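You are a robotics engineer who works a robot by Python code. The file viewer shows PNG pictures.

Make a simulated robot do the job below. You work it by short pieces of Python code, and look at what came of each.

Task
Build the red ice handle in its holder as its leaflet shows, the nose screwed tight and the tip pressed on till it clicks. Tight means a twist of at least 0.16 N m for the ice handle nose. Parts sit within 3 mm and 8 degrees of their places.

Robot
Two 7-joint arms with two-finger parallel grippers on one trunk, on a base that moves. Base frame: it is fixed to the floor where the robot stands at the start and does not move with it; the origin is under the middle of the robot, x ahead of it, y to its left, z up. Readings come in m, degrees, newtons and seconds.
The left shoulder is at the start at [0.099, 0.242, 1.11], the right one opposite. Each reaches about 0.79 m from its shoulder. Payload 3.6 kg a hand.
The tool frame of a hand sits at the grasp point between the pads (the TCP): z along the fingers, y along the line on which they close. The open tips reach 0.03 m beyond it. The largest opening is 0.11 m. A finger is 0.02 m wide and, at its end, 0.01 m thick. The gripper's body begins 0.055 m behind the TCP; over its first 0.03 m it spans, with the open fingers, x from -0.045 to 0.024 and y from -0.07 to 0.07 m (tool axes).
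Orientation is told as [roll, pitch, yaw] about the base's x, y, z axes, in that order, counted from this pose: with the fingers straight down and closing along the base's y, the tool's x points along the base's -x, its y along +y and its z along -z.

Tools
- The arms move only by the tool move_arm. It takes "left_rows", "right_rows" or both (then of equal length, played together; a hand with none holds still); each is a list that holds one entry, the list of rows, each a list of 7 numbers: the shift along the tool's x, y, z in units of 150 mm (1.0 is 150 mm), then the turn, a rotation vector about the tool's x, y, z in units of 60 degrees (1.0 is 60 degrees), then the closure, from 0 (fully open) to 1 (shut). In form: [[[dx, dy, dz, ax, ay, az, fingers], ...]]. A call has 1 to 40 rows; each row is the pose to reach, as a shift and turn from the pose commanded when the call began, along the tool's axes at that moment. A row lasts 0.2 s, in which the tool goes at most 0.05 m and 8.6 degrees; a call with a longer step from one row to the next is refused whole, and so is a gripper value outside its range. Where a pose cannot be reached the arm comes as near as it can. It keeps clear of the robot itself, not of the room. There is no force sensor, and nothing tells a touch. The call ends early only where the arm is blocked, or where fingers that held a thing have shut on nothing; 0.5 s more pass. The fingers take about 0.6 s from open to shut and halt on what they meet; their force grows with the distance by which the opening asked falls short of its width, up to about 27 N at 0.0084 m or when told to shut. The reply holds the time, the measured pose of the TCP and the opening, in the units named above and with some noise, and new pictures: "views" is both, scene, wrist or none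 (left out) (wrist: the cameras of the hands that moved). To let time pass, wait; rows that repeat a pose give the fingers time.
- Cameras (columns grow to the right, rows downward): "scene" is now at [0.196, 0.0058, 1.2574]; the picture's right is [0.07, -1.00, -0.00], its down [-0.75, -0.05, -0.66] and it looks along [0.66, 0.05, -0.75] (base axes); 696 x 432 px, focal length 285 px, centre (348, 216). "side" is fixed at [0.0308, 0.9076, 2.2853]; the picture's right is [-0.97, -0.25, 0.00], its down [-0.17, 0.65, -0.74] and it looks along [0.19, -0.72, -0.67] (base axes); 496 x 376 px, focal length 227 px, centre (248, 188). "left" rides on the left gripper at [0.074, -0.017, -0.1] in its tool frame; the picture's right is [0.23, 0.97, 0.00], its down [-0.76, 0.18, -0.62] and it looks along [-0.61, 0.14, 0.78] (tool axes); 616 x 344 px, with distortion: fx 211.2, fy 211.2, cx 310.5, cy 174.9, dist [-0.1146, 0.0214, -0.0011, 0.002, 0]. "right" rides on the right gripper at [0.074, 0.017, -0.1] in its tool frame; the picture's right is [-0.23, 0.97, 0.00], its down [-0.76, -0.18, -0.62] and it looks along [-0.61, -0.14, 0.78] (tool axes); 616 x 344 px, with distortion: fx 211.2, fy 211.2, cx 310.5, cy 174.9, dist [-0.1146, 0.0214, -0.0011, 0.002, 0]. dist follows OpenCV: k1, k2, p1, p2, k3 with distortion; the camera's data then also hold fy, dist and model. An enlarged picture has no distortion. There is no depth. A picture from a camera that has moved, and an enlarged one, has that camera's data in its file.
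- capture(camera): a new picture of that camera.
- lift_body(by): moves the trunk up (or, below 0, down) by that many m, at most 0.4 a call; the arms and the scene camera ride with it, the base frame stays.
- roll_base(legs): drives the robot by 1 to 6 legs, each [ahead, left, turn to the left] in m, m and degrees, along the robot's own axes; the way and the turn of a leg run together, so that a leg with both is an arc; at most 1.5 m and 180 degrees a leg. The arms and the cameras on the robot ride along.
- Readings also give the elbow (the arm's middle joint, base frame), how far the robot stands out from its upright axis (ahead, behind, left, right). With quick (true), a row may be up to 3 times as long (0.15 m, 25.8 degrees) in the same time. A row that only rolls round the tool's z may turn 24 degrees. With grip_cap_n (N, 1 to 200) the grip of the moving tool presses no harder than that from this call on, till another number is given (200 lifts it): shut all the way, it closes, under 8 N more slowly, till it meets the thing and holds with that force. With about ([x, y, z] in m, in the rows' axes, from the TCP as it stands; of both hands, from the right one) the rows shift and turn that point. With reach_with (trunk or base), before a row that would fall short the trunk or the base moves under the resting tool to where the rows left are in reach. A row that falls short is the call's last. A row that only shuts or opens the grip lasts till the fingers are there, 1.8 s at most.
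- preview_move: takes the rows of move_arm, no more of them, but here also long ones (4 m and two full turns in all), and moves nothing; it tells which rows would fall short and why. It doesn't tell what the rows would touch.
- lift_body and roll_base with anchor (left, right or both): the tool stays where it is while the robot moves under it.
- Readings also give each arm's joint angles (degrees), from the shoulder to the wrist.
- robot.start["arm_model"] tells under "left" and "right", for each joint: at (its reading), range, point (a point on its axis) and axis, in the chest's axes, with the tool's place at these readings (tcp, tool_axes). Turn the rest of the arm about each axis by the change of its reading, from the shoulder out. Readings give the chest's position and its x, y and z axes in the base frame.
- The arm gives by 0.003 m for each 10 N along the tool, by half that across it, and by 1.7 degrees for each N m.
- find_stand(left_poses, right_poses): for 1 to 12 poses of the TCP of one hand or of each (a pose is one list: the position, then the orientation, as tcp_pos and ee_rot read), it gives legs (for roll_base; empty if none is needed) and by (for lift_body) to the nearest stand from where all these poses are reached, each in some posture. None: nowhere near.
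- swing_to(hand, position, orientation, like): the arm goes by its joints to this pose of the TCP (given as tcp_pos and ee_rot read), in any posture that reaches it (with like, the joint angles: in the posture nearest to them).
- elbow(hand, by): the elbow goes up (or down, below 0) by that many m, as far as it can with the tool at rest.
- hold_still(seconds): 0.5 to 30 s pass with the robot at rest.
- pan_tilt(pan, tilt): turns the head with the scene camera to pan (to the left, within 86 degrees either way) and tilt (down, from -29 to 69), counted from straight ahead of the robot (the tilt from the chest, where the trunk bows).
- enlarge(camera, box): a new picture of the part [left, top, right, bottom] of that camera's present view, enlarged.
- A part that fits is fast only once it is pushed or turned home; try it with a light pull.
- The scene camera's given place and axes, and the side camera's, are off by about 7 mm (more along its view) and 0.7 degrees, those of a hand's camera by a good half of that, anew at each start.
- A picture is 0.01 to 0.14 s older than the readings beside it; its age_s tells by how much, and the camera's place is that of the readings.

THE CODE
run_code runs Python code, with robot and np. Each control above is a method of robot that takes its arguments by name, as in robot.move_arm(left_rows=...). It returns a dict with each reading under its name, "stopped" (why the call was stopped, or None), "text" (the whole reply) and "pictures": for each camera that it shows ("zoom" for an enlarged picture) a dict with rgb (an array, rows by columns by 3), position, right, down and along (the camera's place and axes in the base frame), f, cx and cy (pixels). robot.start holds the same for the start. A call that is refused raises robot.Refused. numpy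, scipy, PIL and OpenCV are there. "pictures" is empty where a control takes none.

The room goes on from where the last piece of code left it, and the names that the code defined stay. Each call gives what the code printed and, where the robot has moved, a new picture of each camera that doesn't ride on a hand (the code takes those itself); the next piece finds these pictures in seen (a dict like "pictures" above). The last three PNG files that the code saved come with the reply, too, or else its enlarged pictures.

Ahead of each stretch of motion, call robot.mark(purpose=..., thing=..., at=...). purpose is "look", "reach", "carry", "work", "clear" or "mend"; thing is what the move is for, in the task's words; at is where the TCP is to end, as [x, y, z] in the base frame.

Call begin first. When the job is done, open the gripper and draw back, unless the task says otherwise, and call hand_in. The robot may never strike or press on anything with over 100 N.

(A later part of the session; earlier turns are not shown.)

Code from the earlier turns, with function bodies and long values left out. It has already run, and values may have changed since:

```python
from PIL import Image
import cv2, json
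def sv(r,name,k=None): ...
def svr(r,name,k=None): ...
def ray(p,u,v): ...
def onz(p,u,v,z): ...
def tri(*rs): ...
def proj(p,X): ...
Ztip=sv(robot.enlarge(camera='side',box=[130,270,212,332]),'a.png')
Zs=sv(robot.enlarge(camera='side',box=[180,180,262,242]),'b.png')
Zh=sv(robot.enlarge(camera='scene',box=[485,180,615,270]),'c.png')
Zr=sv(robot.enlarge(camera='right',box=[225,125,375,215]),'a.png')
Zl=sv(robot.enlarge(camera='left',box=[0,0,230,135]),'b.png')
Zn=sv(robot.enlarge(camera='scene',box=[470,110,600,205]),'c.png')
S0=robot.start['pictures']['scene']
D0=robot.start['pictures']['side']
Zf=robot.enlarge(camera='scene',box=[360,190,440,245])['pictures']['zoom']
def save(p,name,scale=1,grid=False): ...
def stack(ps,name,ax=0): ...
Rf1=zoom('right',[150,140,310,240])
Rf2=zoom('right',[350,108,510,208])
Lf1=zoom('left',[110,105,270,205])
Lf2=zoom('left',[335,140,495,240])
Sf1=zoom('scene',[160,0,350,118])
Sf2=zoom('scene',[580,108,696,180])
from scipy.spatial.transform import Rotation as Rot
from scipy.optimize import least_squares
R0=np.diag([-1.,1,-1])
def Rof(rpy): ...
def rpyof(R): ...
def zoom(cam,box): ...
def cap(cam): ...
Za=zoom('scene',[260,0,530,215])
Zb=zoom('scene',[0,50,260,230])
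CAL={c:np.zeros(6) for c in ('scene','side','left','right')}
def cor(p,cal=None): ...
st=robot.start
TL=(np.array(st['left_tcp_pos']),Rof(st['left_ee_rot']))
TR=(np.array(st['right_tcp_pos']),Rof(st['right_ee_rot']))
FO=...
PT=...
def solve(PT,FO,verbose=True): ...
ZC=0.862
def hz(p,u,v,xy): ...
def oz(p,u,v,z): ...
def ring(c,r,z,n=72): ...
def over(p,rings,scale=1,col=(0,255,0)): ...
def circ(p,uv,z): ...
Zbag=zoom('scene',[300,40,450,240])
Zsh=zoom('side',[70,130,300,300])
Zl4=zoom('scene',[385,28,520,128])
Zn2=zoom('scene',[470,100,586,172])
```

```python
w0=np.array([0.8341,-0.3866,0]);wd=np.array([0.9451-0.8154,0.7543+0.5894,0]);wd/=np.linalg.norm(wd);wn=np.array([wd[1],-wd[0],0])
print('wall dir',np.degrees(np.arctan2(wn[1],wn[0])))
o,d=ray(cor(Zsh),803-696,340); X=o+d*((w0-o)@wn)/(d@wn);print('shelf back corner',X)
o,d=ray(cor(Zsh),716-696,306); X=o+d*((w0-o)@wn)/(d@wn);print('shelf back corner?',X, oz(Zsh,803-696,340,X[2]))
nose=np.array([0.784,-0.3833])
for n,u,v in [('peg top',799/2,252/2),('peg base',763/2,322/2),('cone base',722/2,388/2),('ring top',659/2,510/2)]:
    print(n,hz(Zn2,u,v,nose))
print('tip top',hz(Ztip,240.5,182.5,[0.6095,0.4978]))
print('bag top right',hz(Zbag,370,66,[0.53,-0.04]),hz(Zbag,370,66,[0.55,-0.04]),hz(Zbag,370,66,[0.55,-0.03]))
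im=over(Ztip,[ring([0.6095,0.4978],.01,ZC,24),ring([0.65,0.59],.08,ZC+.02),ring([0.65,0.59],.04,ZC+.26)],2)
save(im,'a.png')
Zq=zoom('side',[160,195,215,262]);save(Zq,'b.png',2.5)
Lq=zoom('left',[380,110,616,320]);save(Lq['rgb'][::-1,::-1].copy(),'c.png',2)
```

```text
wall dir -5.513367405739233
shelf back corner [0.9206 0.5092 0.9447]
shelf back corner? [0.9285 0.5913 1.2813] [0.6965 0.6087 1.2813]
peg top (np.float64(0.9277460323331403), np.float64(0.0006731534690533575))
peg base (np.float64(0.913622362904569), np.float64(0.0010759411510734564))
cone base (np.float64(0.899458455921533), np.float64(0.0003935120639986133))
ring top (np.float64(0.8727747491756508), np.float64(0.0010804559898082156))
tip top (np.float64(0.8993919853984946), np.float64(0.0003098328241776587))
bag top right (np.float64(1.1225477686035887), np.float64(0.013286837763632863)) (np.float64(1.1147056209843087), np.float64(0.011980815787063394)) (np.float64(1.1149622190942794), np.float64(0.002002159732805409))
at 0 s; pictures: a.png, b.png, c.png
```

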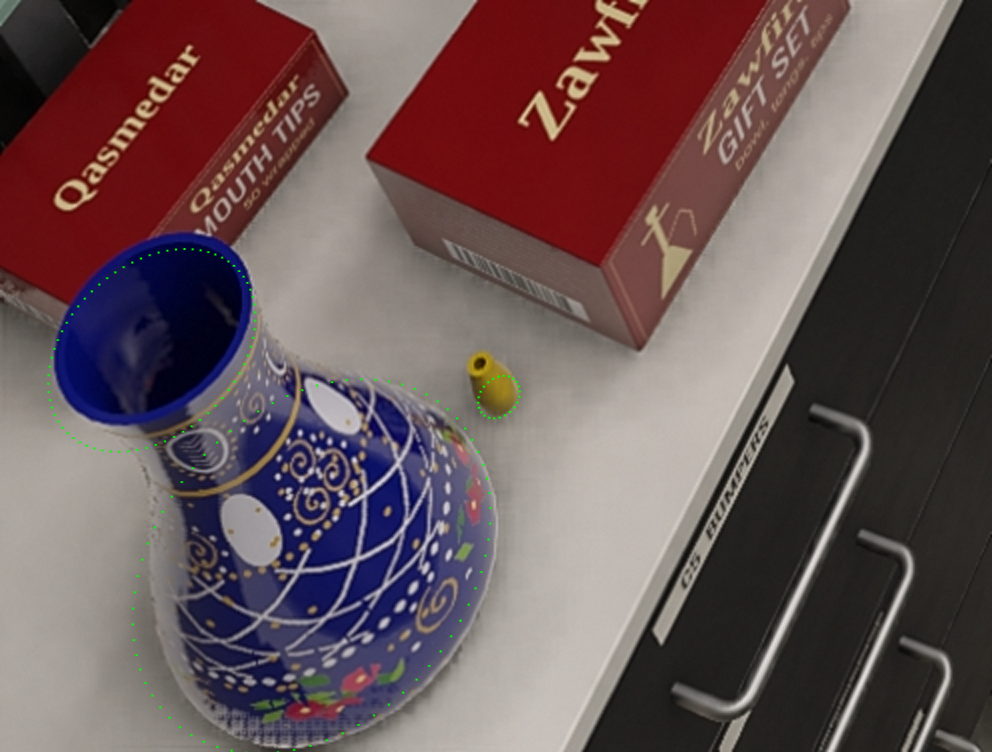

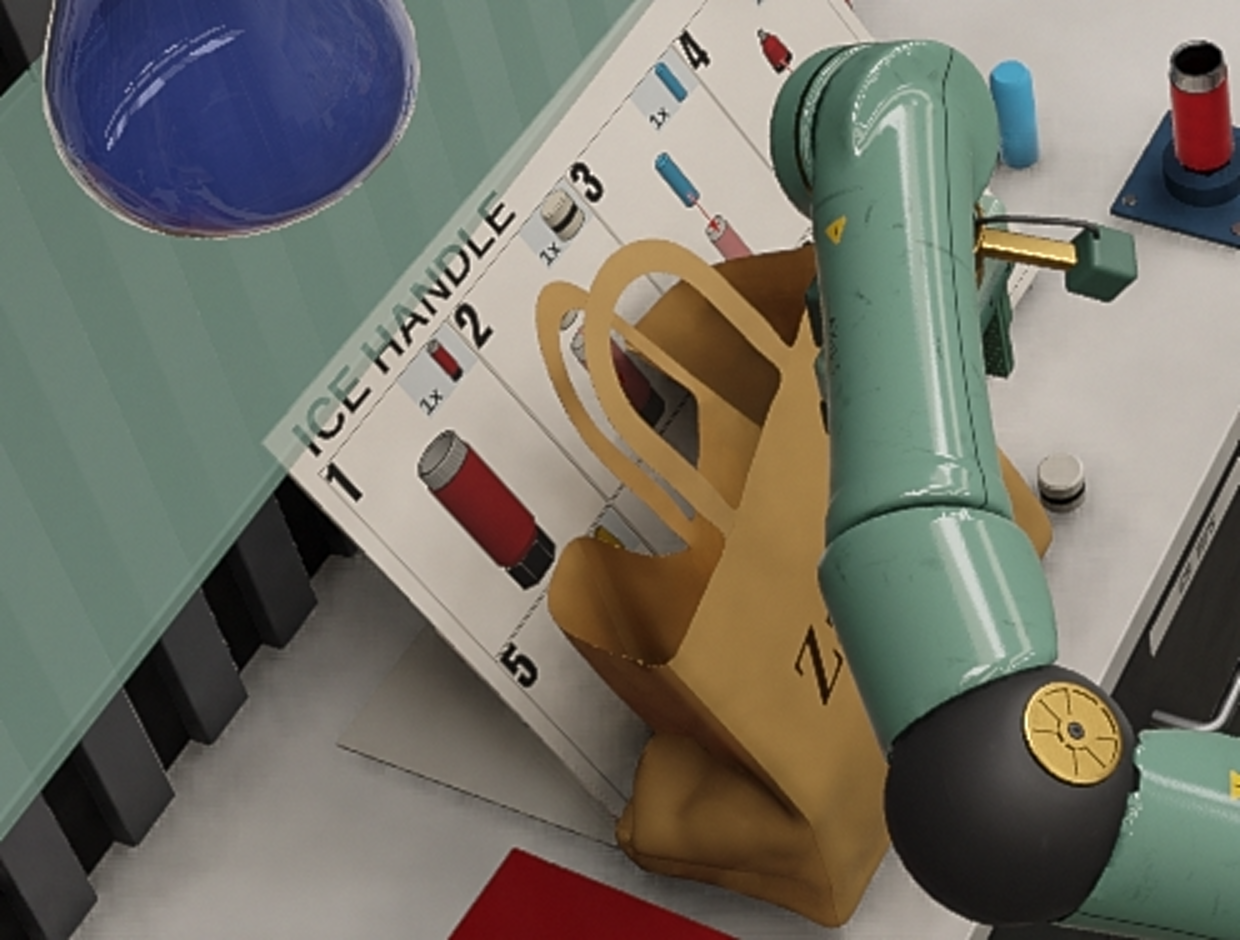

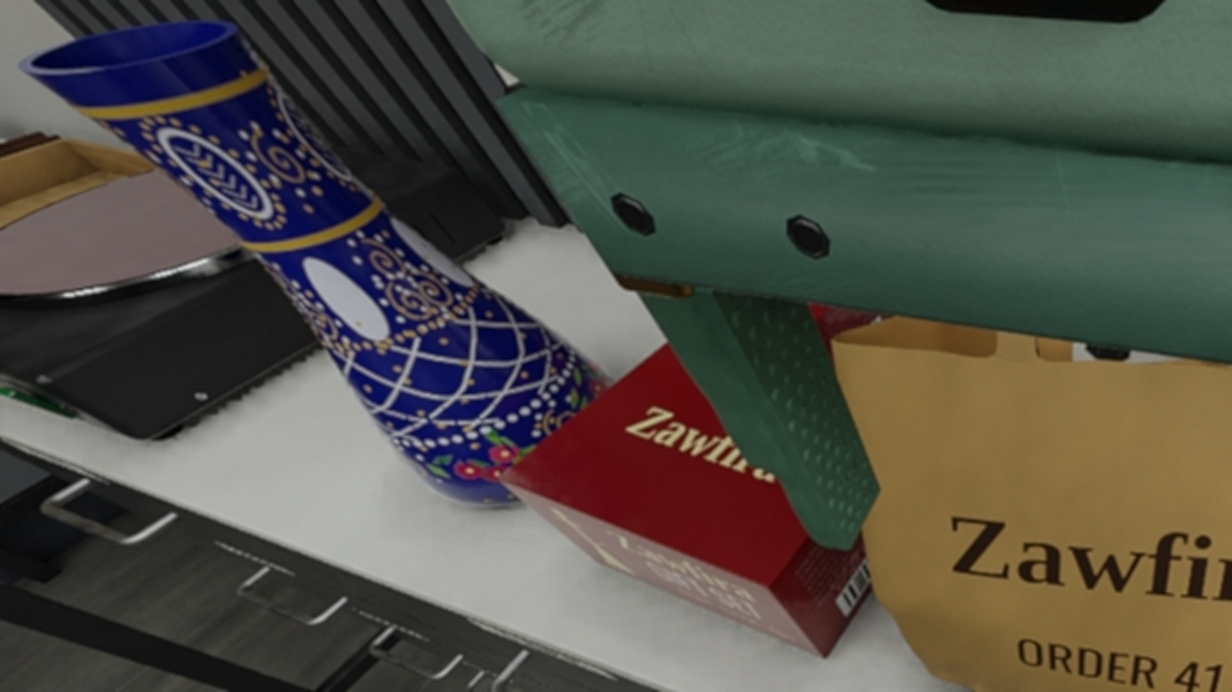

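```python
def boxpts(lo,hi,n=12):
    P=[]
    for ax in range(3):
        o=[a for a in range(3) if a!=ax]
        for s in (lo,hi):
            for t in (lo,hi):
                q=np.zeros((n,3));q[:,ax]=np.linspace(lo[ax],hi[ax],n);q[:,o[0]]=s[o[0]];q[:,o[1]]=t[o[1]];P.append(q)
    return np.vstack(P)
H1=zoom('side',[228,152,274,198])
bp=boxpts([-.045,-.07,-.085],[.024,.07,-.055])
stack([cv2.resize(H1['rgb'],None,fx=2,fy=2,interpolation=cv2.INTER_CUBIC)[:,200:800],over(H1,[TR[0]+bp@TR[1].T],2)[:,200:800]],'a.png',1)
H2=zoom('right',[500,150,616,300]);save(H2['rgb'][::-1,::-1].copy(),'b.png',2)
V1=zoom('scene',[0,10,140,200]);save(V1,'c.png',2)
```

```text
at 0 s; pictures: a.png, b.png, c.png
```

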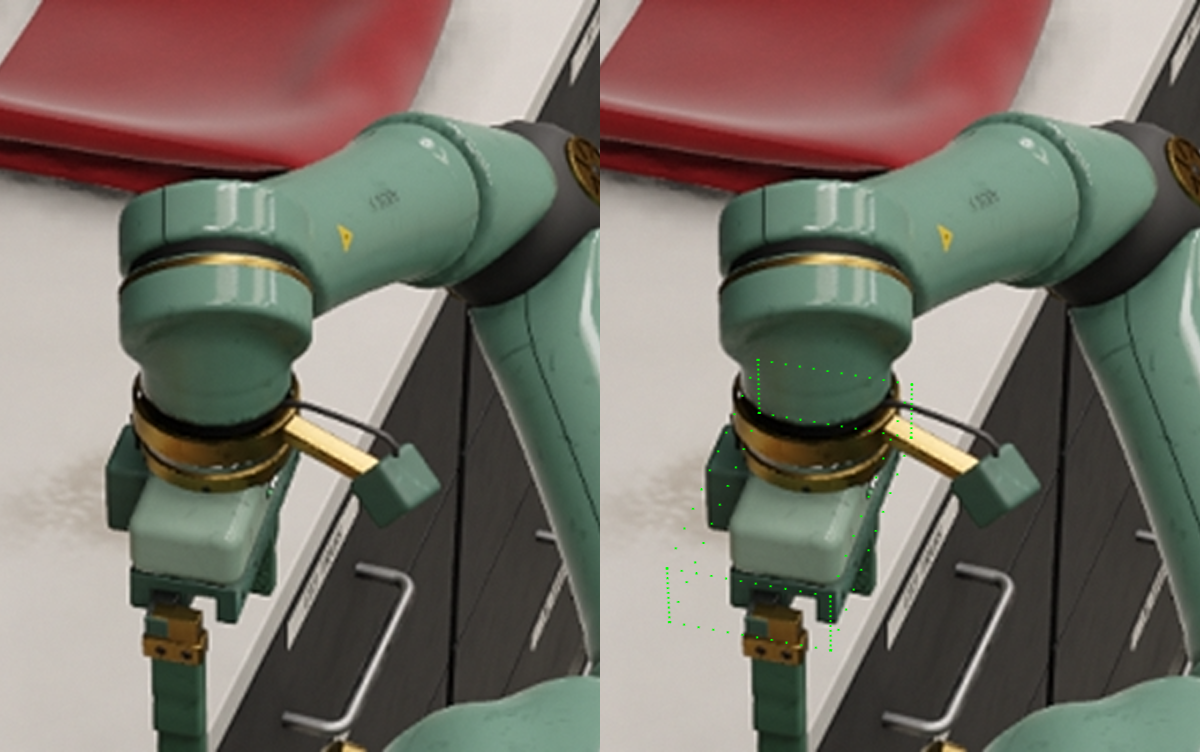

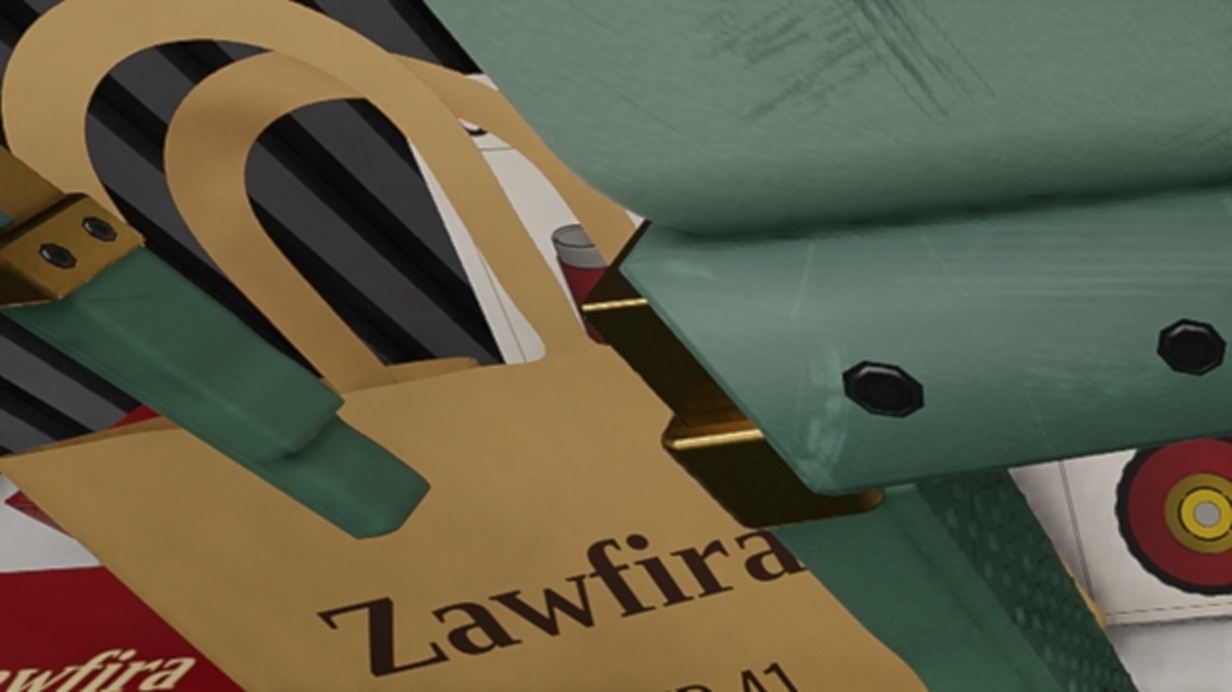

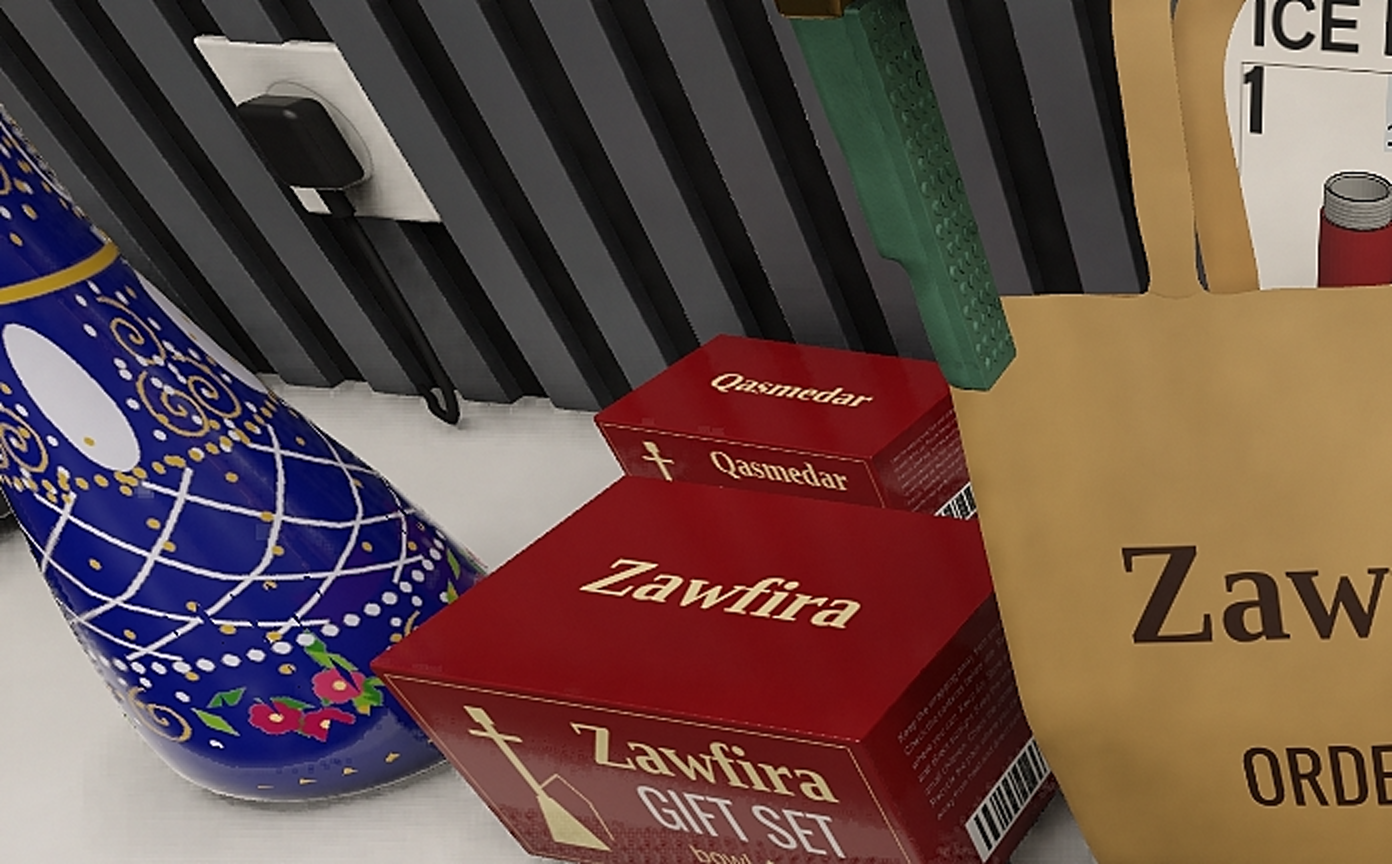

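```python
H,W=Lq['rgb'].shape[:2]
def lq(u,v): return (W-1-u/2,H-1-v/2)
vt,e=tri(ray(cor(Ztip),153/2,329/2),ray(cor(Lq),*lq(133,48)));print(vt,e)
for p,uv in [(V1,[(0,50),(40,105),(75,142),(125,187),(170,217),(210,255),(243,285),(0,250),(20,292),(45,337),(75,375)]),(Lq,[lq(*a) for a in [(238,28),(270,75),(385,205),(490,290),(560,340),(605,380),(22,68),(85,115),(245,248),(330,360),(395,445)]])]:
    print([np.round(hz(p,u,v,vt),3).tolist() for u,v in uv])
print('tip-vase',np.linalg.norm(vt[:2]-[.6095,.4978]))
print('box',oz(V1,861/2,742/2,.962))
print('bag TL',tri(ray(cor(V1),945/2,297/2),ray(cor(Zq),672/2.5,660/2.5)))
print('bag handle top',tri(ray(cor(H2),W-1-215/2,H-1-60/2),ray(cor(Zq),640/2.5,245/2.5)),hz(Zq,640/2.5,245/2.5,[.57,.085]))
print('bag back TL',hz(Zq,555/2.5,575/2.5,[.62,.2]))
print('bag right bulge',[ (z,oz(Zbag,398,318,z)) for z in (.87,.89,.91,.93)])
print('leaflet TR',tri(ray(cor(Za),603,38),ray(cor(Zs),102,38)))
Zt2=zoom('side',[150,285,190,315]);save(Zt2['rgb'][130:250,190:320].copy(),'a.png',6)
```

```text
[0.6404 0.5904 1.1456] [0.0005090124235448845, 0.0005090124235450585]
[[1.108, 0.034], [1.073, 0.032], [1.047, 0.035], [1.01, 0.043], [0.98, 0.056], [0.941, 0.063], [0.907, 0.07], [0.994, 0.049], [0.963, 0.059], [0.926, 0.069], [0.89, 0.074]]
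[[1.145, 0.038], [1.125, 0.035], [1.055, 0.034], [0.987, 0.047], [0.935, 0.062], [0.888, 0.069], [1.146, 0.036], [1.127, 0.034], [1.057, 0.033], [0.988, 0.049], [0.922, 0.064]]
tip-vase 0.09759738084162596
box [0.5219 0.2643 0.962 ]
bag TL (array([0.5727, 0.2078, 1.0913]), [0.0015045980644214992, 0.0015045980644213632])
bag handle top (array([0.6243, 0.0777, 1.1918]), [0.010926107742103827, 0.010926107742104089]) (np.float64(1.2470795531450585), np.float64(0.04188890039466693))
bag back TL (np.float64(1.1274001726144733), np.float64(0.0041401671531942725))
bag right bulge [(0.87, array([ 0.6126, -0.0808,  0.87  ])), (0.89, array([ 0.5907, -0.0768,  0.89  ])), (0.91, array([ 0.5689, -0.0729,  0.91  ])), (0.93, array([ 0.5471, -0.0689,  0.93  ]))]
leaflet TR (array([ 0.7268, -0.2416,  1.1281]), [0.0004596012208513916, 0.0004596012208516478])
at 0 s; pictures: a.png
```

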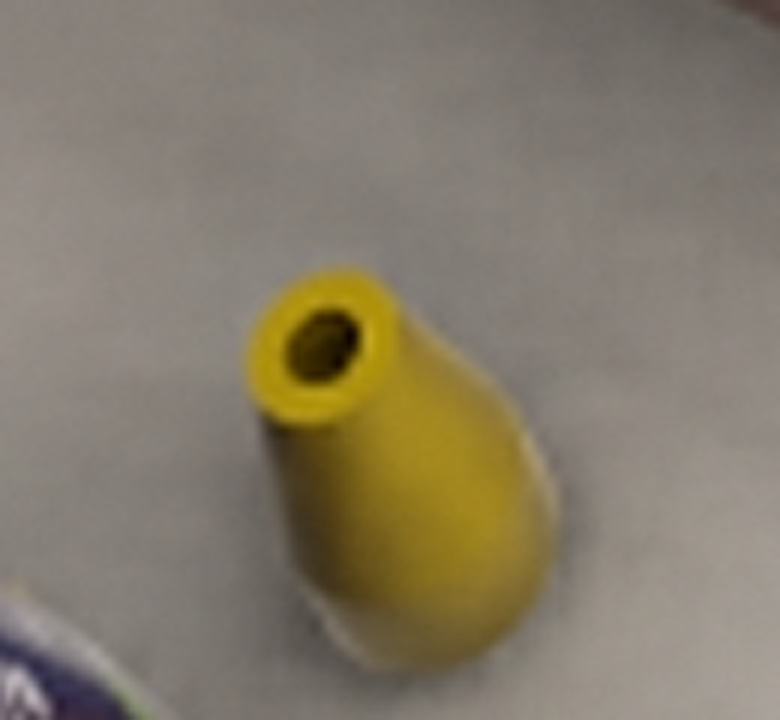

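```python
def surf(lo,hi,s=.006):
    g=[np.linspace(lo[i],hi[i],max(2,int(abs(hi[i]-lo[i])/s)+1)) for i in range(3)]
    P=np.stack(np.meshgrid(*g,indexing='ij'),-1);m=np.ones(P.shape[:3],bool);m[1:-1,1:-1,1:-1]=False
    return P[m]
def sph(c,r,n=80):
    i=np.arange(n)+.5;ph=np.arccos(1-2*i/n);th=np.pi*(1+5**.5)*i
    return np.array(c)+r*np.c_[np.cos(th)*np.sin(ph),np.sin(th)*np.sin(ph),np.cos(ph)]
def handpts(hand,w):
    sg=-1 if hand=='left' else 1;h=w/2
    F=[]
    for s in(1,-1):
        F+=[surf([-.01,s*h,.005],[.01,s*(h+.01),.03]),surf([-.011,s*h,-.045],[.011,s*(h+.015),.005]),surf([-.013,s*h,-.065],[.013,s*(h+.016),-.04])]
    al=np.array([-.61,-sg*.14,.78]);rt=np.array([-sg*.23,.97,0]);dn=np.cross(al,rt)
    cam=np.array([.074,sg*.017,-.1])+surf([-.013,-.013,-.026],[.013,.013,.001])@np.array([rt,dn,al])
    return {'fing':np.vstack(F),'body':surf([-.024,-.058,-.102],[.024,.058,-.055]),'bump':surf([-.045,-.024,-.1],[-.024,.024,-.06]),
      'neck':np.vstack([ring([0,0],.036,z,24) for z in np.arange(-.16,-.099,.01)]),'wrist':sph([0,0,-.19],.055),'cam':np.vstack([cam,surf([.03,sg*.005,-.125],[.075,sg*.022,-.11])])}
def sdbox(P,c,h,yaw=0,R=None):
    R=Rot.from_euler('z',yaw,degrees=True).as_matrix() if R is None else R
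    q=np.abs((P-c)@R)-h;return np.linalg.norm(np.maximum(q,0),axis=1)+np.minimum(q.max(1),0)
def sdcyl(P,c,r,z0,z1):
    q=np.c_[np.linalg.norm(P[:,:2]-np.array(c)[:2],axis=1)-r,np.abs(P[:,2]-(z0+z1)/2)-(z1-z0)/2]
    return np.linalg.norm(np.maximum(q,0),axis=1)+np.minimum(q.max(1),0)
VASE=np.array([.6404,.5904])
def sdvase(P):
    r=np.interp(P[:,2],[.862,.89,.925,.96,.99,1.01,1.05,1.11,1.146],[.066,.073,.067,.059,.049,.043,.035,.034,.038])
    return sdcyl(P,VASE,r,.862,1.146)
lb=np.array([.5855,-.2307,.862]);lt=np.array([.7268,-.2416,1.1281]);lu=(lt-lb)/np.linalg.norm(lt-lb);lv=np.array([.077,.997,0]);lv-=lu*(lu@lv);lv/=np.linalg.norm(lv)
OBS={'vase':sdvase,'box':lambda P:sdbox(P,np.array([.6039,.3528,.912]),np.array([.0685,.0995,.05]),-8.3),
'bag':lambda P:np.minimum(sdbox(P,np.array([.585,.083,.99]),np.array([.062,.128,.135]),-4),np.minimum(sdbox(P,np.array([.585,.08,.9]),np.array([.035,.15,.06]),-4),sdbox(P,np.array([.6,.08,1.17]),np.array([.045,.06,.06]),-4))),
'leaf':lambda P:sdbox(P,(lb+lt)/2+lv*.215,np.array([.003,.215,.151]),R=np.c_[np.cross(lv,lu),lv,lu]),
'wall':lambda P:(w0-P)@wn,
'shelf':lambda P:sdbox(P,w0-wn*.115+[0,0,1.28],np.array([.125,1.0,.012]),-5.5),
'counter':lambda P:sdbox(P,w0-wn*.21+[0,0,.431],np.array([.213,3,.431]),-5.5),
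'barrel':lambda P:np.minimum(sdcyl(P,[.508,-.3186],.018,.862,.967),sdcyl(P,[.508,-.3186],.06,.862,.885))}
def clear(hand,p,R,w,skip=(),all_=False):
    out=[]
    for k,Q in handpts(hand,w).items():
        W_=p+Q@R.T
        for n,f in OBS.items():
            if (k,n) in skip or n in skip: continue
            out.append((round(float(f(W_).min()),4),k,n))
    out.sort();return out[:3]
im=over(H1,[TR[0]+Q@TR[1].T for k,Q in handpts('right',.11).items()],2);save(im,'a.png')
def Ry(yaw,tilt): return Rof([0,-tilt,yaw])   # tilt>0: fingers lean toward the heading 'yaw'
tipxy=np.array([.6095,.4978])
def grasp(xy,zlow,yaw,tilt,d=.021):
    R=Ry(yaw,tilt);t=np.radians(tilt)
    z=zlow+(.03-d)*np.cos(t)+.01*abs(np.sin(t))
    return np.r_[xy[:2],z]-R[:,2]*d,R
res=[]
for yaw in range(-180,180,10):
    for tilt in range(-70,50,10):
        p,R=grasp(tipxy,ZC+.006,yaw,tilt);c=clear('left',p,R,.04,skip=[('fing','counter')]);res.append((c[0][0],yaw,tilt,c))
res.sort(reverse=True)
for r in res[:16]:print(r)
```

```text
(0.004, 80, 10, [(0.004, 'body', 'box'), (0.0094, 'bump', 'vase'), (0.012, 'cam', 'box')])
(-0.0012, 90, 10, [(-0.0012, 'body', 'box'), (0.0058, 'bump', 'vase'), (0.0115, 'fing', 'vase')])
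(-0.004, -80, 0, [(-0.004, 'bump', 'box'), (0.0012, 'body', 'vase'), (0.0032, 'fing', 'vase')])
(-0.0042, 70, 10, [(-0.0042, 'body', 'box'), (0.0103, 'fing', 'box'), (0.0104, 'bump', 'vase')])
(-0.0057, 170, -70, [(-0.0057, 'fing', 'vase'), (0.0039, 'bump', 'counter'), (0.0101, 'fing', 'box')])
(-0.0059, 170, -60, [(-0.0059, 'fing', 'vase'), (0.0021, 'body', 'box'), (0.0101, 'fing', 'box')])
(-0.0068, 70, 0, [(-0.0068, 'bump', 'vase'), (0.0095, 'body', 'box'), (0.0107, 'wrist', 'vase')])
(-0.0068, -180, -70, [(-0.0068, 'fing', 'vase'), (0.0007, 'fing', 'box'), (0.0011, 'body', 'box')])
(-0.0078, 80, 20, [(-0.0078, 'body', 'box'), (-0.0063, 'cam', 'box'), (0.0021, 'fing', 'box')])
(-0.0078, 80, 0, [(-0.0078, 'bump', 'vase'), (0.0084, 'wrist', 'vase'), (0.012, 'body', 'vase')])
(-0.0081, -70, 0, [(-0.0081, 'body', 'vase'), (-0.004, 'bump', 'box'), (-0.0038, 'body', 'box')])
(-0.0082, -180, -60, [(-0.0082, 'body', 'box'), (-0.0067, 'fing', 'vase'), (0.0007, 'fing', 'box')])
(-0.0084, 100, 10, [(-0.0084, 'body', 'box'), (0.003, 'bump', 'vase'), (0.0064, 'fing', 'vase')])
(-0.0086, 170, -50, [(-0.0086, 'body', 'box'), (-0.0067, 'fing', 'vase'), (0.0073, 'body', 'vase')])
(-0.0088, 60, 0, [(-0.0088, 'bump', 'vase'), (0.001, 'body', 'box'), (0.0098, 'wrist', 'vase')])
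(-0.0092, 160, -50, [(-0.0092, 'fing', 'vase'), (-0.0052, 'body', 'vase'), (0.0006, 'body', 'box')])
at 0 s; pictures: a.png
```

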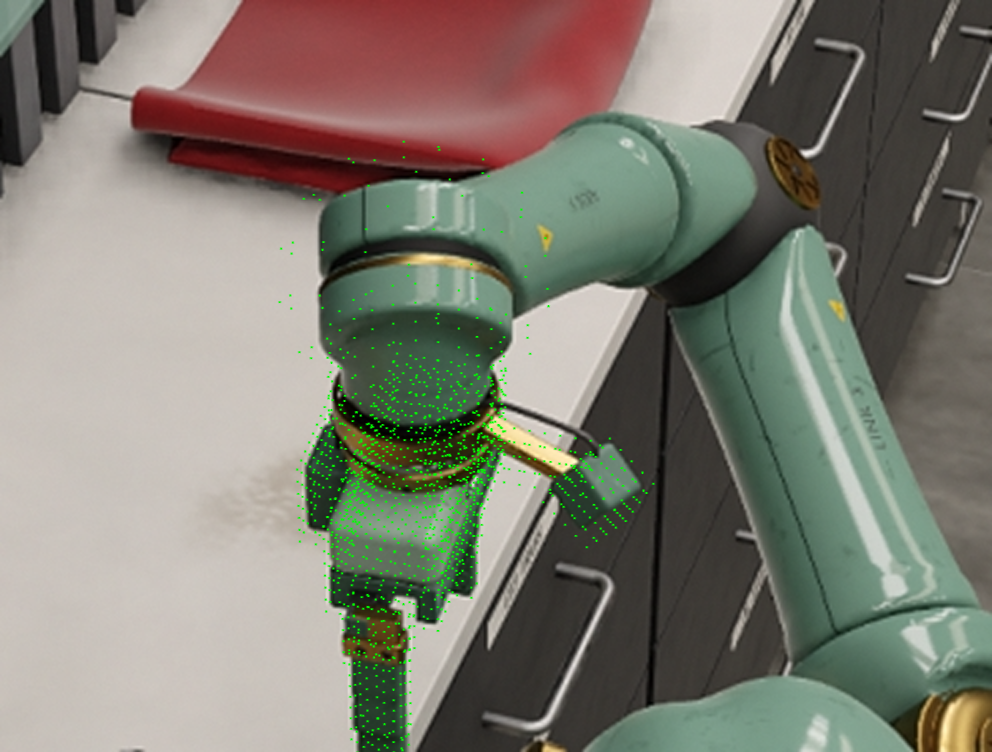

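```python
res=[]
for yaw in range(76,90,3):
    for tilt in range(4,16,2):
        for h in (.008,.011):
            p,R=grasp(tipxy,ZC+h,yaw,tilt,d=.025);c=clear('left',p,R,.04,skip=[('fing','counter')]);res.append((c[0][0],yaw,tilt,h,c))
res.sort(reverse=True)
for r in res[:6]:print(r)
def pose(p,R): return [float(x) for x in np.r_[p,rpyof(R)]]
def fs(**k):
    r=robot.find_stand(**{a+'_poses':[pose(*x) for x in v] for a,v in k.items()});return r['text'].replace('\n',' | ')
print('tip',fs(left=[grasp(tipxy,ZC+.01,82,8)]))
for t in (5,15,25,35,45,55):
    g=grasp(nose,ZC+.012,-8,t);print('nose',t,fs(right=[g]),clear('right',*g,.06,skip=[('fing','counter')]))
bar=np.array([.508,-.3186])
for y in (-60,0,40,82): print('left at barrel',y,fs(left=[grasp(bar,1.02,y,8)]))
filt=np.array([.5125,-.076])
res=[]
for yaw in range(0,100,15):
    for tilt in range(0,50,10):
        p,R=grasp(filt,ZC+.012,yaw,tilt,d=.024);c=clear('right',p,R,.045,skip=[('fing','counter')]);res.append((c[0][0],yaw,tilt,c))
res.sort(reverse=True)
for r in res[:14]:print(r)
```

```text
(0.0075, 82, 8, 0.011, [(0.0075, 'bump', 'vase'), (0.0087, 'body', 'box'), (0.0146, 'fing', 'vase')])
(0.0065, 82, 8, 0.008, [(0.0065, 'bump', 'vase'), (0.0085, 'body', 'box'), (0.0153, 'fing', 'vase')])
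(0.0063, 79, 8, 0.011, [(0.0063, 'body', 'box'), (0.0083, 'bump', 'vase'), (0.0157, 'fing', 'vase')])
(0.0063, 79, 8, 0.008, [(0.0063, 'body', 'box'), (0.0073, 'bump', 'vase'), (0.0163, 'fing', 'vase')])
(0.006, 85, 8, 0.011, [(0.006, 'body', 'box'), (0.0065, 'bump', 'vase'), (0.0136, 'fing', 'vase')])
(0.0058, 82, 10, 0.011, [(0.0058, 'body', 'box'), (0.0112, 'bump', 'vase'), (0.0148, 'fing', 'vase')])
tip legs: [[0.075, 0.075, 0.0]] | by: 0.0
nose 5 legs: [[0.075, -0.075, 0.0], [0.0, 0.0, 30.0]] | by: -0.1 [(0.0114, 'bump', 'wall'), (0.015, 'wrist', 'wall'), (0.0249, 'neck', 'wall')]
nose 15 legs: [[0.075, -0.075, 0.0], [0.0, 0.0, 15.0]] | by: -0.1 [(0.0267, 'bump', 'wall'), (0.0365, 'fing', 'wall'), (0.0442, 'body', 'wall')]
nose 25 legs: [[0.075, 0.0, 0.0]] | by: -0.2 [(0.0356, 'fing', 'wall'), (0.0426, 'bump', 'wall'), (0.058, 'body', 'wall')]
nose 35 legs: [[0.075, 0.0, 0.0]] | by: -0.1 [(0.0351, 'fing', 'wall'), (0.0587, 'bump', 'wall'), (0.0675, 'cam', 'counter')]
nose 45 legs: [[0.075, 0.0, 0.0]] | by: 0.0 [(0.035, 'fing', 'wall'), (0.0437, 'cam', 'counter'), (0.0614, 'cam', 'barrel')]
nose 55 legs: [[0.075, 0.0, 0.0]] | by: 0.0 [(0.0176, 'cam', 'counter'), (0.0354, 'fing', 'wall'), (0.0484, 'wrist', 'barrel')]
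left at barrel -60 legs: [[0.075, -0.225, 0.0]] | by: 0.0
left at barrel 0 legs: [[0.075, -0.225, 0.0]] | by: 0.0
left at barrel 40 legs: [[0.075, -0.225, 0.0]] | by: 0.0
left at barrel 82 legs: [[0.075, -0.3, 0.0]] | by: 0.0
(0.015, 45, 40, [(0.015, 'fing', 'bag'), (0.0459, 'bump', 'bag'), (0.0551, 'fing', 'leaf')])
(0.0148, 45, 30, [(0.0148, 'fing', 'bag'), (0.0294, 'bump', 'bag'), (0.0444, 'body', 'bag')])
(0.0129, 45, 20, [(0.0129, 'bump', 'bag'), (0.015, 'fing', 'bag'), (0.0305, 'body', 'bag')])
(0.0103, 60, 40, [(0.0103, 'fing', 'bag'), (0.0446, 'bump', 'bag'), (0.0532, 'fing', 'leaf')])
(0.0103, 60, 20, [(0.0103, 'fing', 'bag'), (0.0182, 'bump', 'bag'), (0.0263, 'body', 'bag')])
(0.0101, 60, 30, [(0.0101, 'fing', 'bag'), (0.0311, 'bump', 'bag'), (0.0402, 'body', 'bag')])
(0.0082, 30, 40, [(0.0082, 'fing', 'bag'), (0.0393, 'bump', 'bag'), (0.0518, 'body', 'bag')])
(0.0082, 30, 20, [(0.0082, 'fing', 'bag'), (0.0083, 'bump', 'bag'), (0.0239, 'body', 'bag')])
(0.008, 30, 30, [(0.008, 'fing', 'bag'), (0.0231, 'bump', 'bag'), (0.0381, 'body', 'bag')])
(0.0048, 75, 10, [(0.0048, 'fing', 'bag'), (0.0053, 'bump', 'bag'), (0.0071, 'body', 'bag')])
(0.0043, 75, 40, [(0.0043, 'fing', 'bag'), (0.0395, 'bump', 'bag'), (0.048, 'body', 'bag')])
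(0.0043, 75, 20, [(0.0043, 'fing', 'bag'), (0.0173, 'bump', 'bag'), (0.0209, 'body', 'bag')])
(0.0041, 75, 30, [(0.0041, 'fing', 'bag'), (0.0269, 'bump', 'bag'), (0.0346, 'body', 'bag')])
(0.0026, 60, 10, [(0.0026, 'bump', 'bag'), (0.0108, 'fing', 'bag'), (0.0121, 'body', 'bag')])
at 0 s; pictures: scene, side
```

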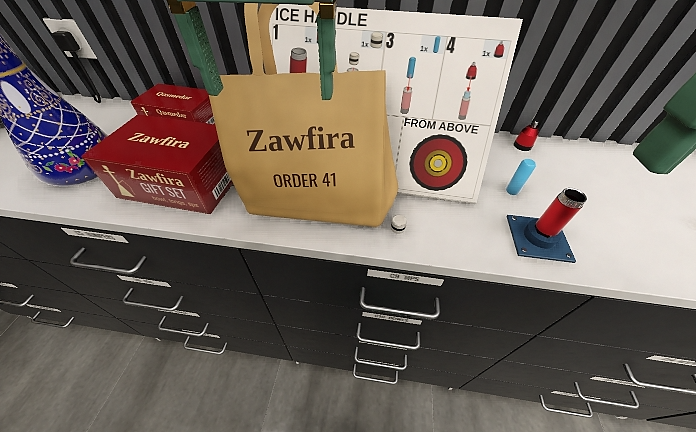

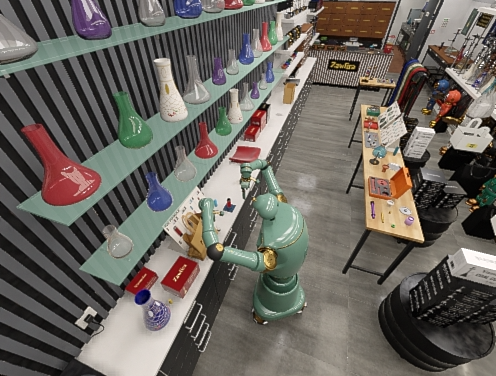

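```python
AM=robot.start['arm_model']
ST=dict(robot.start)
def chest(): return np.array(ST['chest position']),np.array(ST['chest axes']).T
def fk(hand,q,ch=None):
    m=AM[hand];R=np.eye(3);t=np.zeros(3);J=[];A=[]
    c,C=ch or chest()
    for i in range(7):
        a=np.array(m['axis'][i]);a=a/np.linalg.norm(a);pt=np.array(m['point'][i])
        J.append(c+C@(R@pt+t));A.append(C@R@a)
        Ri=Rot.from_rotvec(a*np.radians(q[i]-m['at'][i])).as_matrix()
        t=t+R@(pt-Ri@pt);R=R@Ri
    return c+C@(R@np.array(m['tcp'])+t),C@R@np.array(m['tool_axes']).T,np.array(J),np.array(A)
for h in('left','right'):
    p,R,J,A=fk(h,ST[h+'_joint angles']);print(p,rpyof(R),J[3],J[5])
CMD={'left':[np.array([.4861,.0952,1.1426]),Rof([0,0,0]),0.],'right':[np.array([.3371,-.2364,1.1805]),Rof([0,0,0]),0.]}
def rows(hand,path):
    p0,Rc,_=CMD[hand];out=[]
    for p,R,g in path:
        out.append([float(x) for x in np.r_[Rc.T@(p-p0)/.15,np.degrees(Rot.from_matrix(Rc.T@R).as_rotvec())/60,g]])
    return [out]
def pv(hand,path):
    r=robot.preview_move(**{hand+'_rows':rows(hand,path)});return r['text']
g=grasp(tipxy,ZC+.011,82,8,.025)
print(pv('left',[(np.array([.47,.3,1.14]),Ry(40,0),0),(g[0]+[-.05,-.01,.12],g[1],0),(*g,0)]))
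for t in (35,45):
    g=grasp(nose,ZC+.012,-8,t)
    print(pv('right',[(np.array([.51,-.32,1.05]),Ry(0,20),0),(*g,0)]))
B1=zoom('side',[220,230,340,340]);im=over(B1,[ring([0,0],.27,0.05),ring([0,0],.27,0.2)],2);save(im,'a.png')
```

```text
[0.4861 0.0954 1.1411] [0.0113 0.0248 0.0509] [0.3429 0.3417 1.2804] [0.4862 0.0954 1.331 ]
[ 0.337  -0.2365  1.1805] [-0.0116  0.0363 -0.0455] [ 0.2543 -0.4813  1.2402] [ 0.3371 -0.2364  1.3706]
every row is in reach
every row is in reach
every row is in reach
at 0 s; pictures: scene, side, a.png
```

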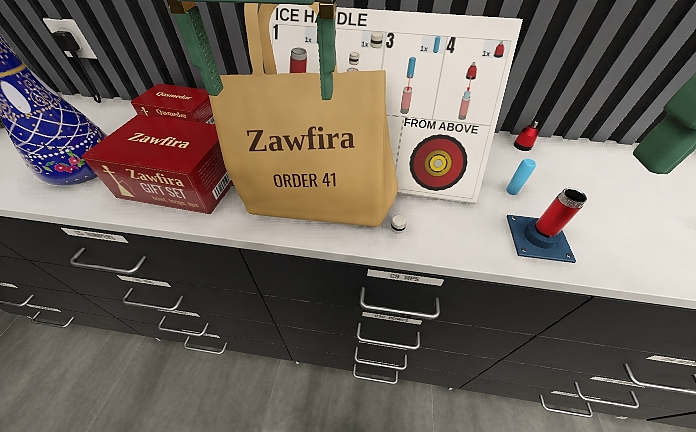

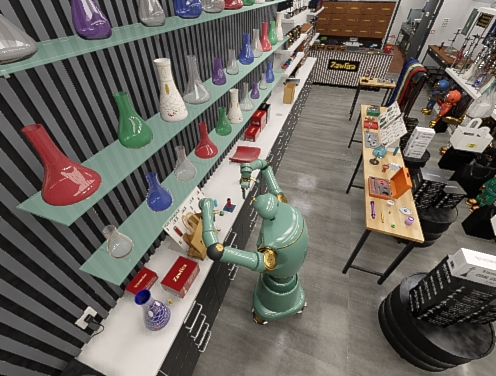

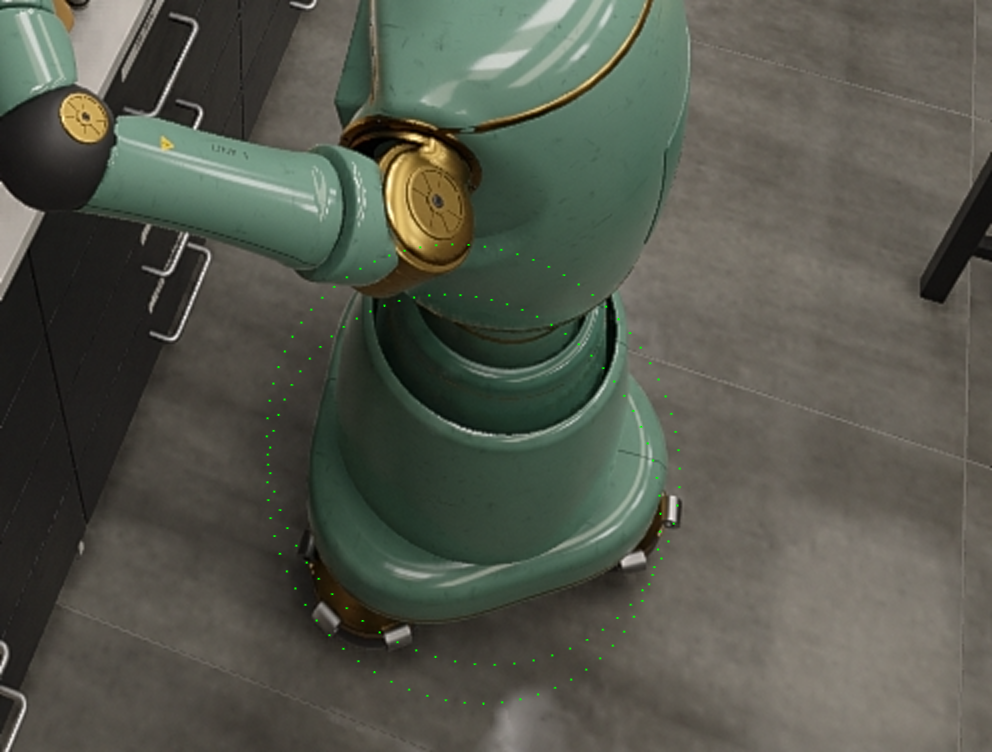

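```python
from scipy.interpolate import PchipInterpolator, CubicSpline
def clo(w): return float(np.clip(1-w/.11,0,1))
def smooth(hand,wps,vmax=.04,amax=7.0,nmin=3,start=None,spl=PchipInterpolator):
    """wps: list of (p,R,closure); a flowing path with soft start and end"""
    W_=[tuple(start or CMD[hand])]+list(wps);Rs=W_[0][1]
    V=np.array([np.r_[p,Rot.from_matrix(R@Rs.T).as_rotvec(),g] for p,R,g in W_])
    def cost(V): 
        d=np.diff(V,axis=0);return np.maximum(np.maximum(np.linalg.norm(d[:,:3],axis=1)/vmax,np.degrees(np.linalg.norm(d[:,3:6],axis=1))/amax),1e-6)
    s=np.r_[0,np.cumsum(cost(V))];f=spl(s,V);ss=np.linspace(0,s[-1],600);L=np.r_[0,np.cumsum(cost(f(ss)))]
    n=max(nmin,int(np.ceil(L[-1])))
    while True:
        v=np.minimum(1,np.minimum(np.arange(n)+.7,np.arange(n)[::-1]+.5)/2.2)
        if v.sum()>=L[-1]:break
        n+=1
    out=f(np.interp(np.cumsum(v)/v.sum()*L[-1],L,ss))
    return [(x[:3],Rot.from_rotvec(x[3:6]).as_matrix()@Rs,float(np.clip(x[6],0,1))) for x in out]
def chk(hand,path,skip=(),w=None):
    c=[(clear(hand,p,R,w or .11*(1-g),skip)[0],i) for i,(p,R,g) in enumerate(path)];return len(path),sorted(c)[:3]
def upd(r):
    for k,v in r.items():
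        if k!='pictures': ST[k]=v
def meas(hand): return np.array(ST[hand+'_tcp_pos']),Rof(ST[hand+'_ee_rot'])
def go(hand,path,**k):
    r=robot.move_arm(**{hand+'_rows':rows(hand,path)},**k);upd(r)
    CMD[hand]=list(path[-1]);p,R=meas(hand)
    print('t',r['time_s'],'stopped',r['stopped'],'pos',p,'err mm',((p-path[-1][0])*1000).round(1),'rot err',np.degrees(Rot.from_matrix(R@path[-1][1].T).as_rotvec()).round(2),'w',r[hand+'_gripper_width'],'q',r[hand+'_joint angles'],'chest',r['chest position'])
    if r['stopped']: print(r['text'])
    return r
gf=grasp(filt,ZC+.010,45,25,.024)
pre=(gf[0]-gf[1][:,2]*.045,gf[1],clo(.048))
path=smooth('right',[pre]);print(chk('right',path),pv('right',path))
gb=grasp(bar,.969,35,25,.024)
print(pv('right',[pre,(*gf,0),(gf[0]+[-.02,-.04,.1],gf[1],0),(gb[0]+[0,0,.03],gb[1],0),(*gb,0)]))
gv=np.r_[bar,.995]
print(pv('right',[(gv,Ry(y,0),0) for y in range(0,200,10)]))
print(pv('right',[(gv,Ry(-y,0),0) for y in range(0,360,10)]))
print(robot.capture(camera='scene')['text'])
```

```text
(10, [((0.0338, 'fing', 'bag'), 9), ((0.0395, 'fing', 'bag'), 8), ((0.0563, 'fing', 'bag'), 7)]) every row is in reach
right hand would fall short: row 4, 5 (row 4: joint 7 at its end (1 is at the shoulder); short by 0.14 m and 6.0 degrees; another posture of the arm reaches the last pose; with reach_with the robot looks for a place from which the rows are in reach)
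right hand would fall short: row 2, 3, 4, 5, 6, 7, 8, 9, 10, 11, 12, 13, 14, 15, 16, 17, 18, 19, 20 (row 2: joint 7 at its end (1 is at the shoulder); short by 0.001 m and 6.0 degrees; another posture of the arm reaches the last pose; with reach_with the robot looks for a place from which the rows are in reach)
right hand would fall short: row 20, 21, 22, 23, 24, 25, 26, 27, 28, 29, 30, 31, 32, 33, 34, 35, 36 (row 20: joint 7 at its end (1 is at the shoulder); short by 0.001 m and 166.0 degrees; another posture of the arm reaches the last pose; with reach_with the robot looks for a place from which the rows are in reach)
taken
at 0 s; pictures: scene, side
```

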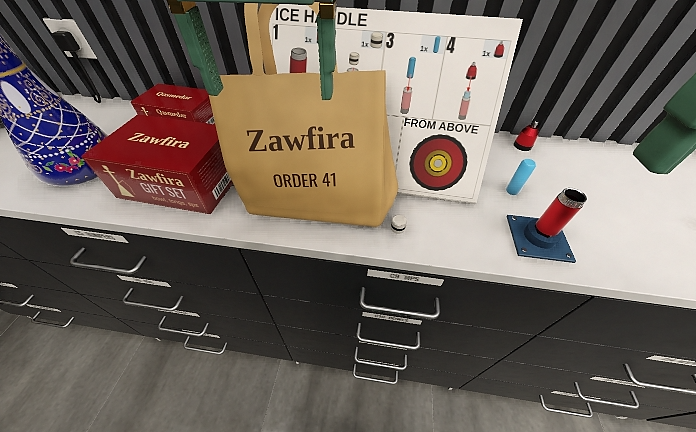

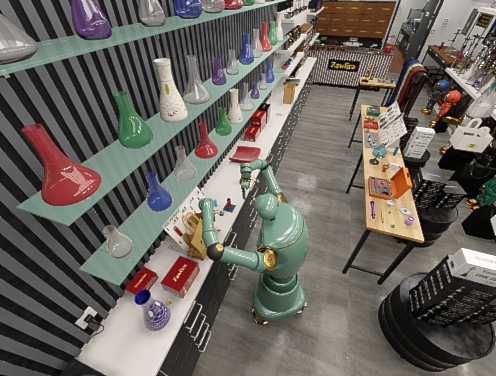

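```python
ice=np.array([.624,-.3095])
for yf,yb,yi in [(45,10,5),(50,18,10),(55,22,15),(60,25,20)]:
    gf_=grasp(filt,ZC+.010,yf,25,.024);gb=grasp(bar,.969,yb,25,.024);gi=grasp(ice,.918,yi,25,.024);gn=grasp(nose,ZC+.012,-8,35)
    print(yf,yb,yi,pv('right',[pre,(*gf_,0),(gf[0]+[-.02,-.04,.1],gf[1],0),(gb[0]+[0,0,.03],gb[1],0),(*gb,0),(*gi,0),(gi[0]+[0,0,.12],gi[1],0),(gb[0]+[0,0,.08],gb[1],0),(*gb,0),(*gn,0),(gn[0]+[-.1,0,.14],gn[1],0),(*grasp(bar,1.02,0,35),0),(*grasp(bar,.97,0,35),0)]))
for t in (20,25,30):
    gn=grasp(nose,ZC+.012,-8,t);print(t,pv('right',[(*grasp(bar,1.02,0,25),0),(*gn,0)]))
```

```text
45 10 5 every row is in reach
50 18 10 right hand would fall short: row 7, 8 (row 7: joint 7 at its end (1 is at the shoulder); short by 0.021 m and 0.0 degrees; another posture of the arm reaches the last pose; with reach_with the robot looks for a place from which the rows are in reach)
55 22 15 right hand would fall short: row 4, 5, 7, 8, 9 (row 4: joint 3, 7 at its end (1 is at the shoulder); short by 0.056 m and 7.0 degrees; another posture of the arm reaches the last pose; with reach_with the robot looks for a place from which the rows are in reach)
60 25 20 right hand would fall short: row 4, 5, 6, 7, 8, 9 (row 4: joint 3, 7 at its end (1 is at the shoulder); short by 0.082 m and 8.0 degrees; another posture of the arm reaches the last pose; with reach_with the robot looks for a place from which the rows are in reach)
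20 right hand would fall short: row 2 (row 2: joint 7 at its end (1 is at the shoulder); short by 0.086 m and 2.0 degrees; the last pose is in reach with the trunk moved by -0.1 m; with reach_with the robot looks for a place from which the rows are in reach)
25 right hand would fall short: row 2 (row 2: joint 7 at its end (1 is at the shoulder); short by 0.054 m and 1.0 degrees; the last pose is in reach with the trunk moved by -0.15 m; with reach_with the robot looks for a place from which the rows are in reach)
30 right hand would fall short: row 2 (row 2: joint 7 at its end (1 is at the shoulder); short by 0.023 m and 1.0 degrees; another posture of the arm reaches the last pose; with reach_with the robot looks for a place from which the rows are in reach)
at 0 s; pictures: scene, side
```

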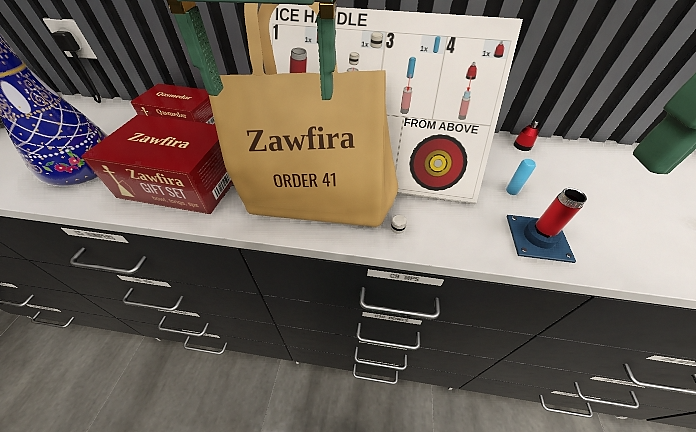

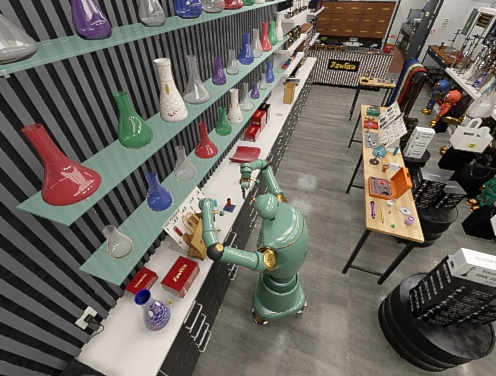

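```python
gf=grasp(filt,ZC+.010,42,25,.024)
pre=(gf[0]-gf[1][:,2]*.04,gf[1],clo(.048))
path=smooth('right',[pre]);print(chk('right',path),pv('right',path+[(*gf,clo(.048))]))
robot.mark(purpose='reach',thing='filter of the ice handle',at=[float(x) for x in gf[0]])
r=go('right',path)
A1=cap('right');save(A1,'a.png',2)
def zat(cam,X,half,base=None):
    b=base or cap(cam);u,v=proj(cor(b),np.array(X,float))[0];H,W=b['rgb'].shape[:2];hv=half*H/W
    u=np.clip(u,half,W-half);v=np.clip(v,hv,H-hv)
    return zoom(cam,[u-half,v-hv,u+half,v+hv])
A2=zat('right',np.r_[filt,.885],75);A3=zat('scene',np.r_[filt,.9],58)
rs=[ring(filt,.0124,ZC,36),ring(filt,.0105,.8867,36)]
save(over(A2,rs,2),'b.png');save(over(A3,rs,2),'c.png');T1=meas('right')
```

```text
(10, [((0.0305, 'fing', 'bag'), 9), ((0.0362, 'fing', 'bag'), 8), ((0.0533, 'fing', 'bag'), 7)]) every row is in reach
t 3.2 stopped None pos [ 0.4906 -0.0942  0.9393] err mm [-1.8 -0.1 -0.4] rot err [-0.2   0.22  0.2 ] w 0.047 q [101.9, 41.4, -88.5, 121.2, -130.4, 85.2, -164.8] chest [0.0798, 0.0006, 1.1152]
at 3 s; pictures: scene, side, a.png, b.png, c.png
```

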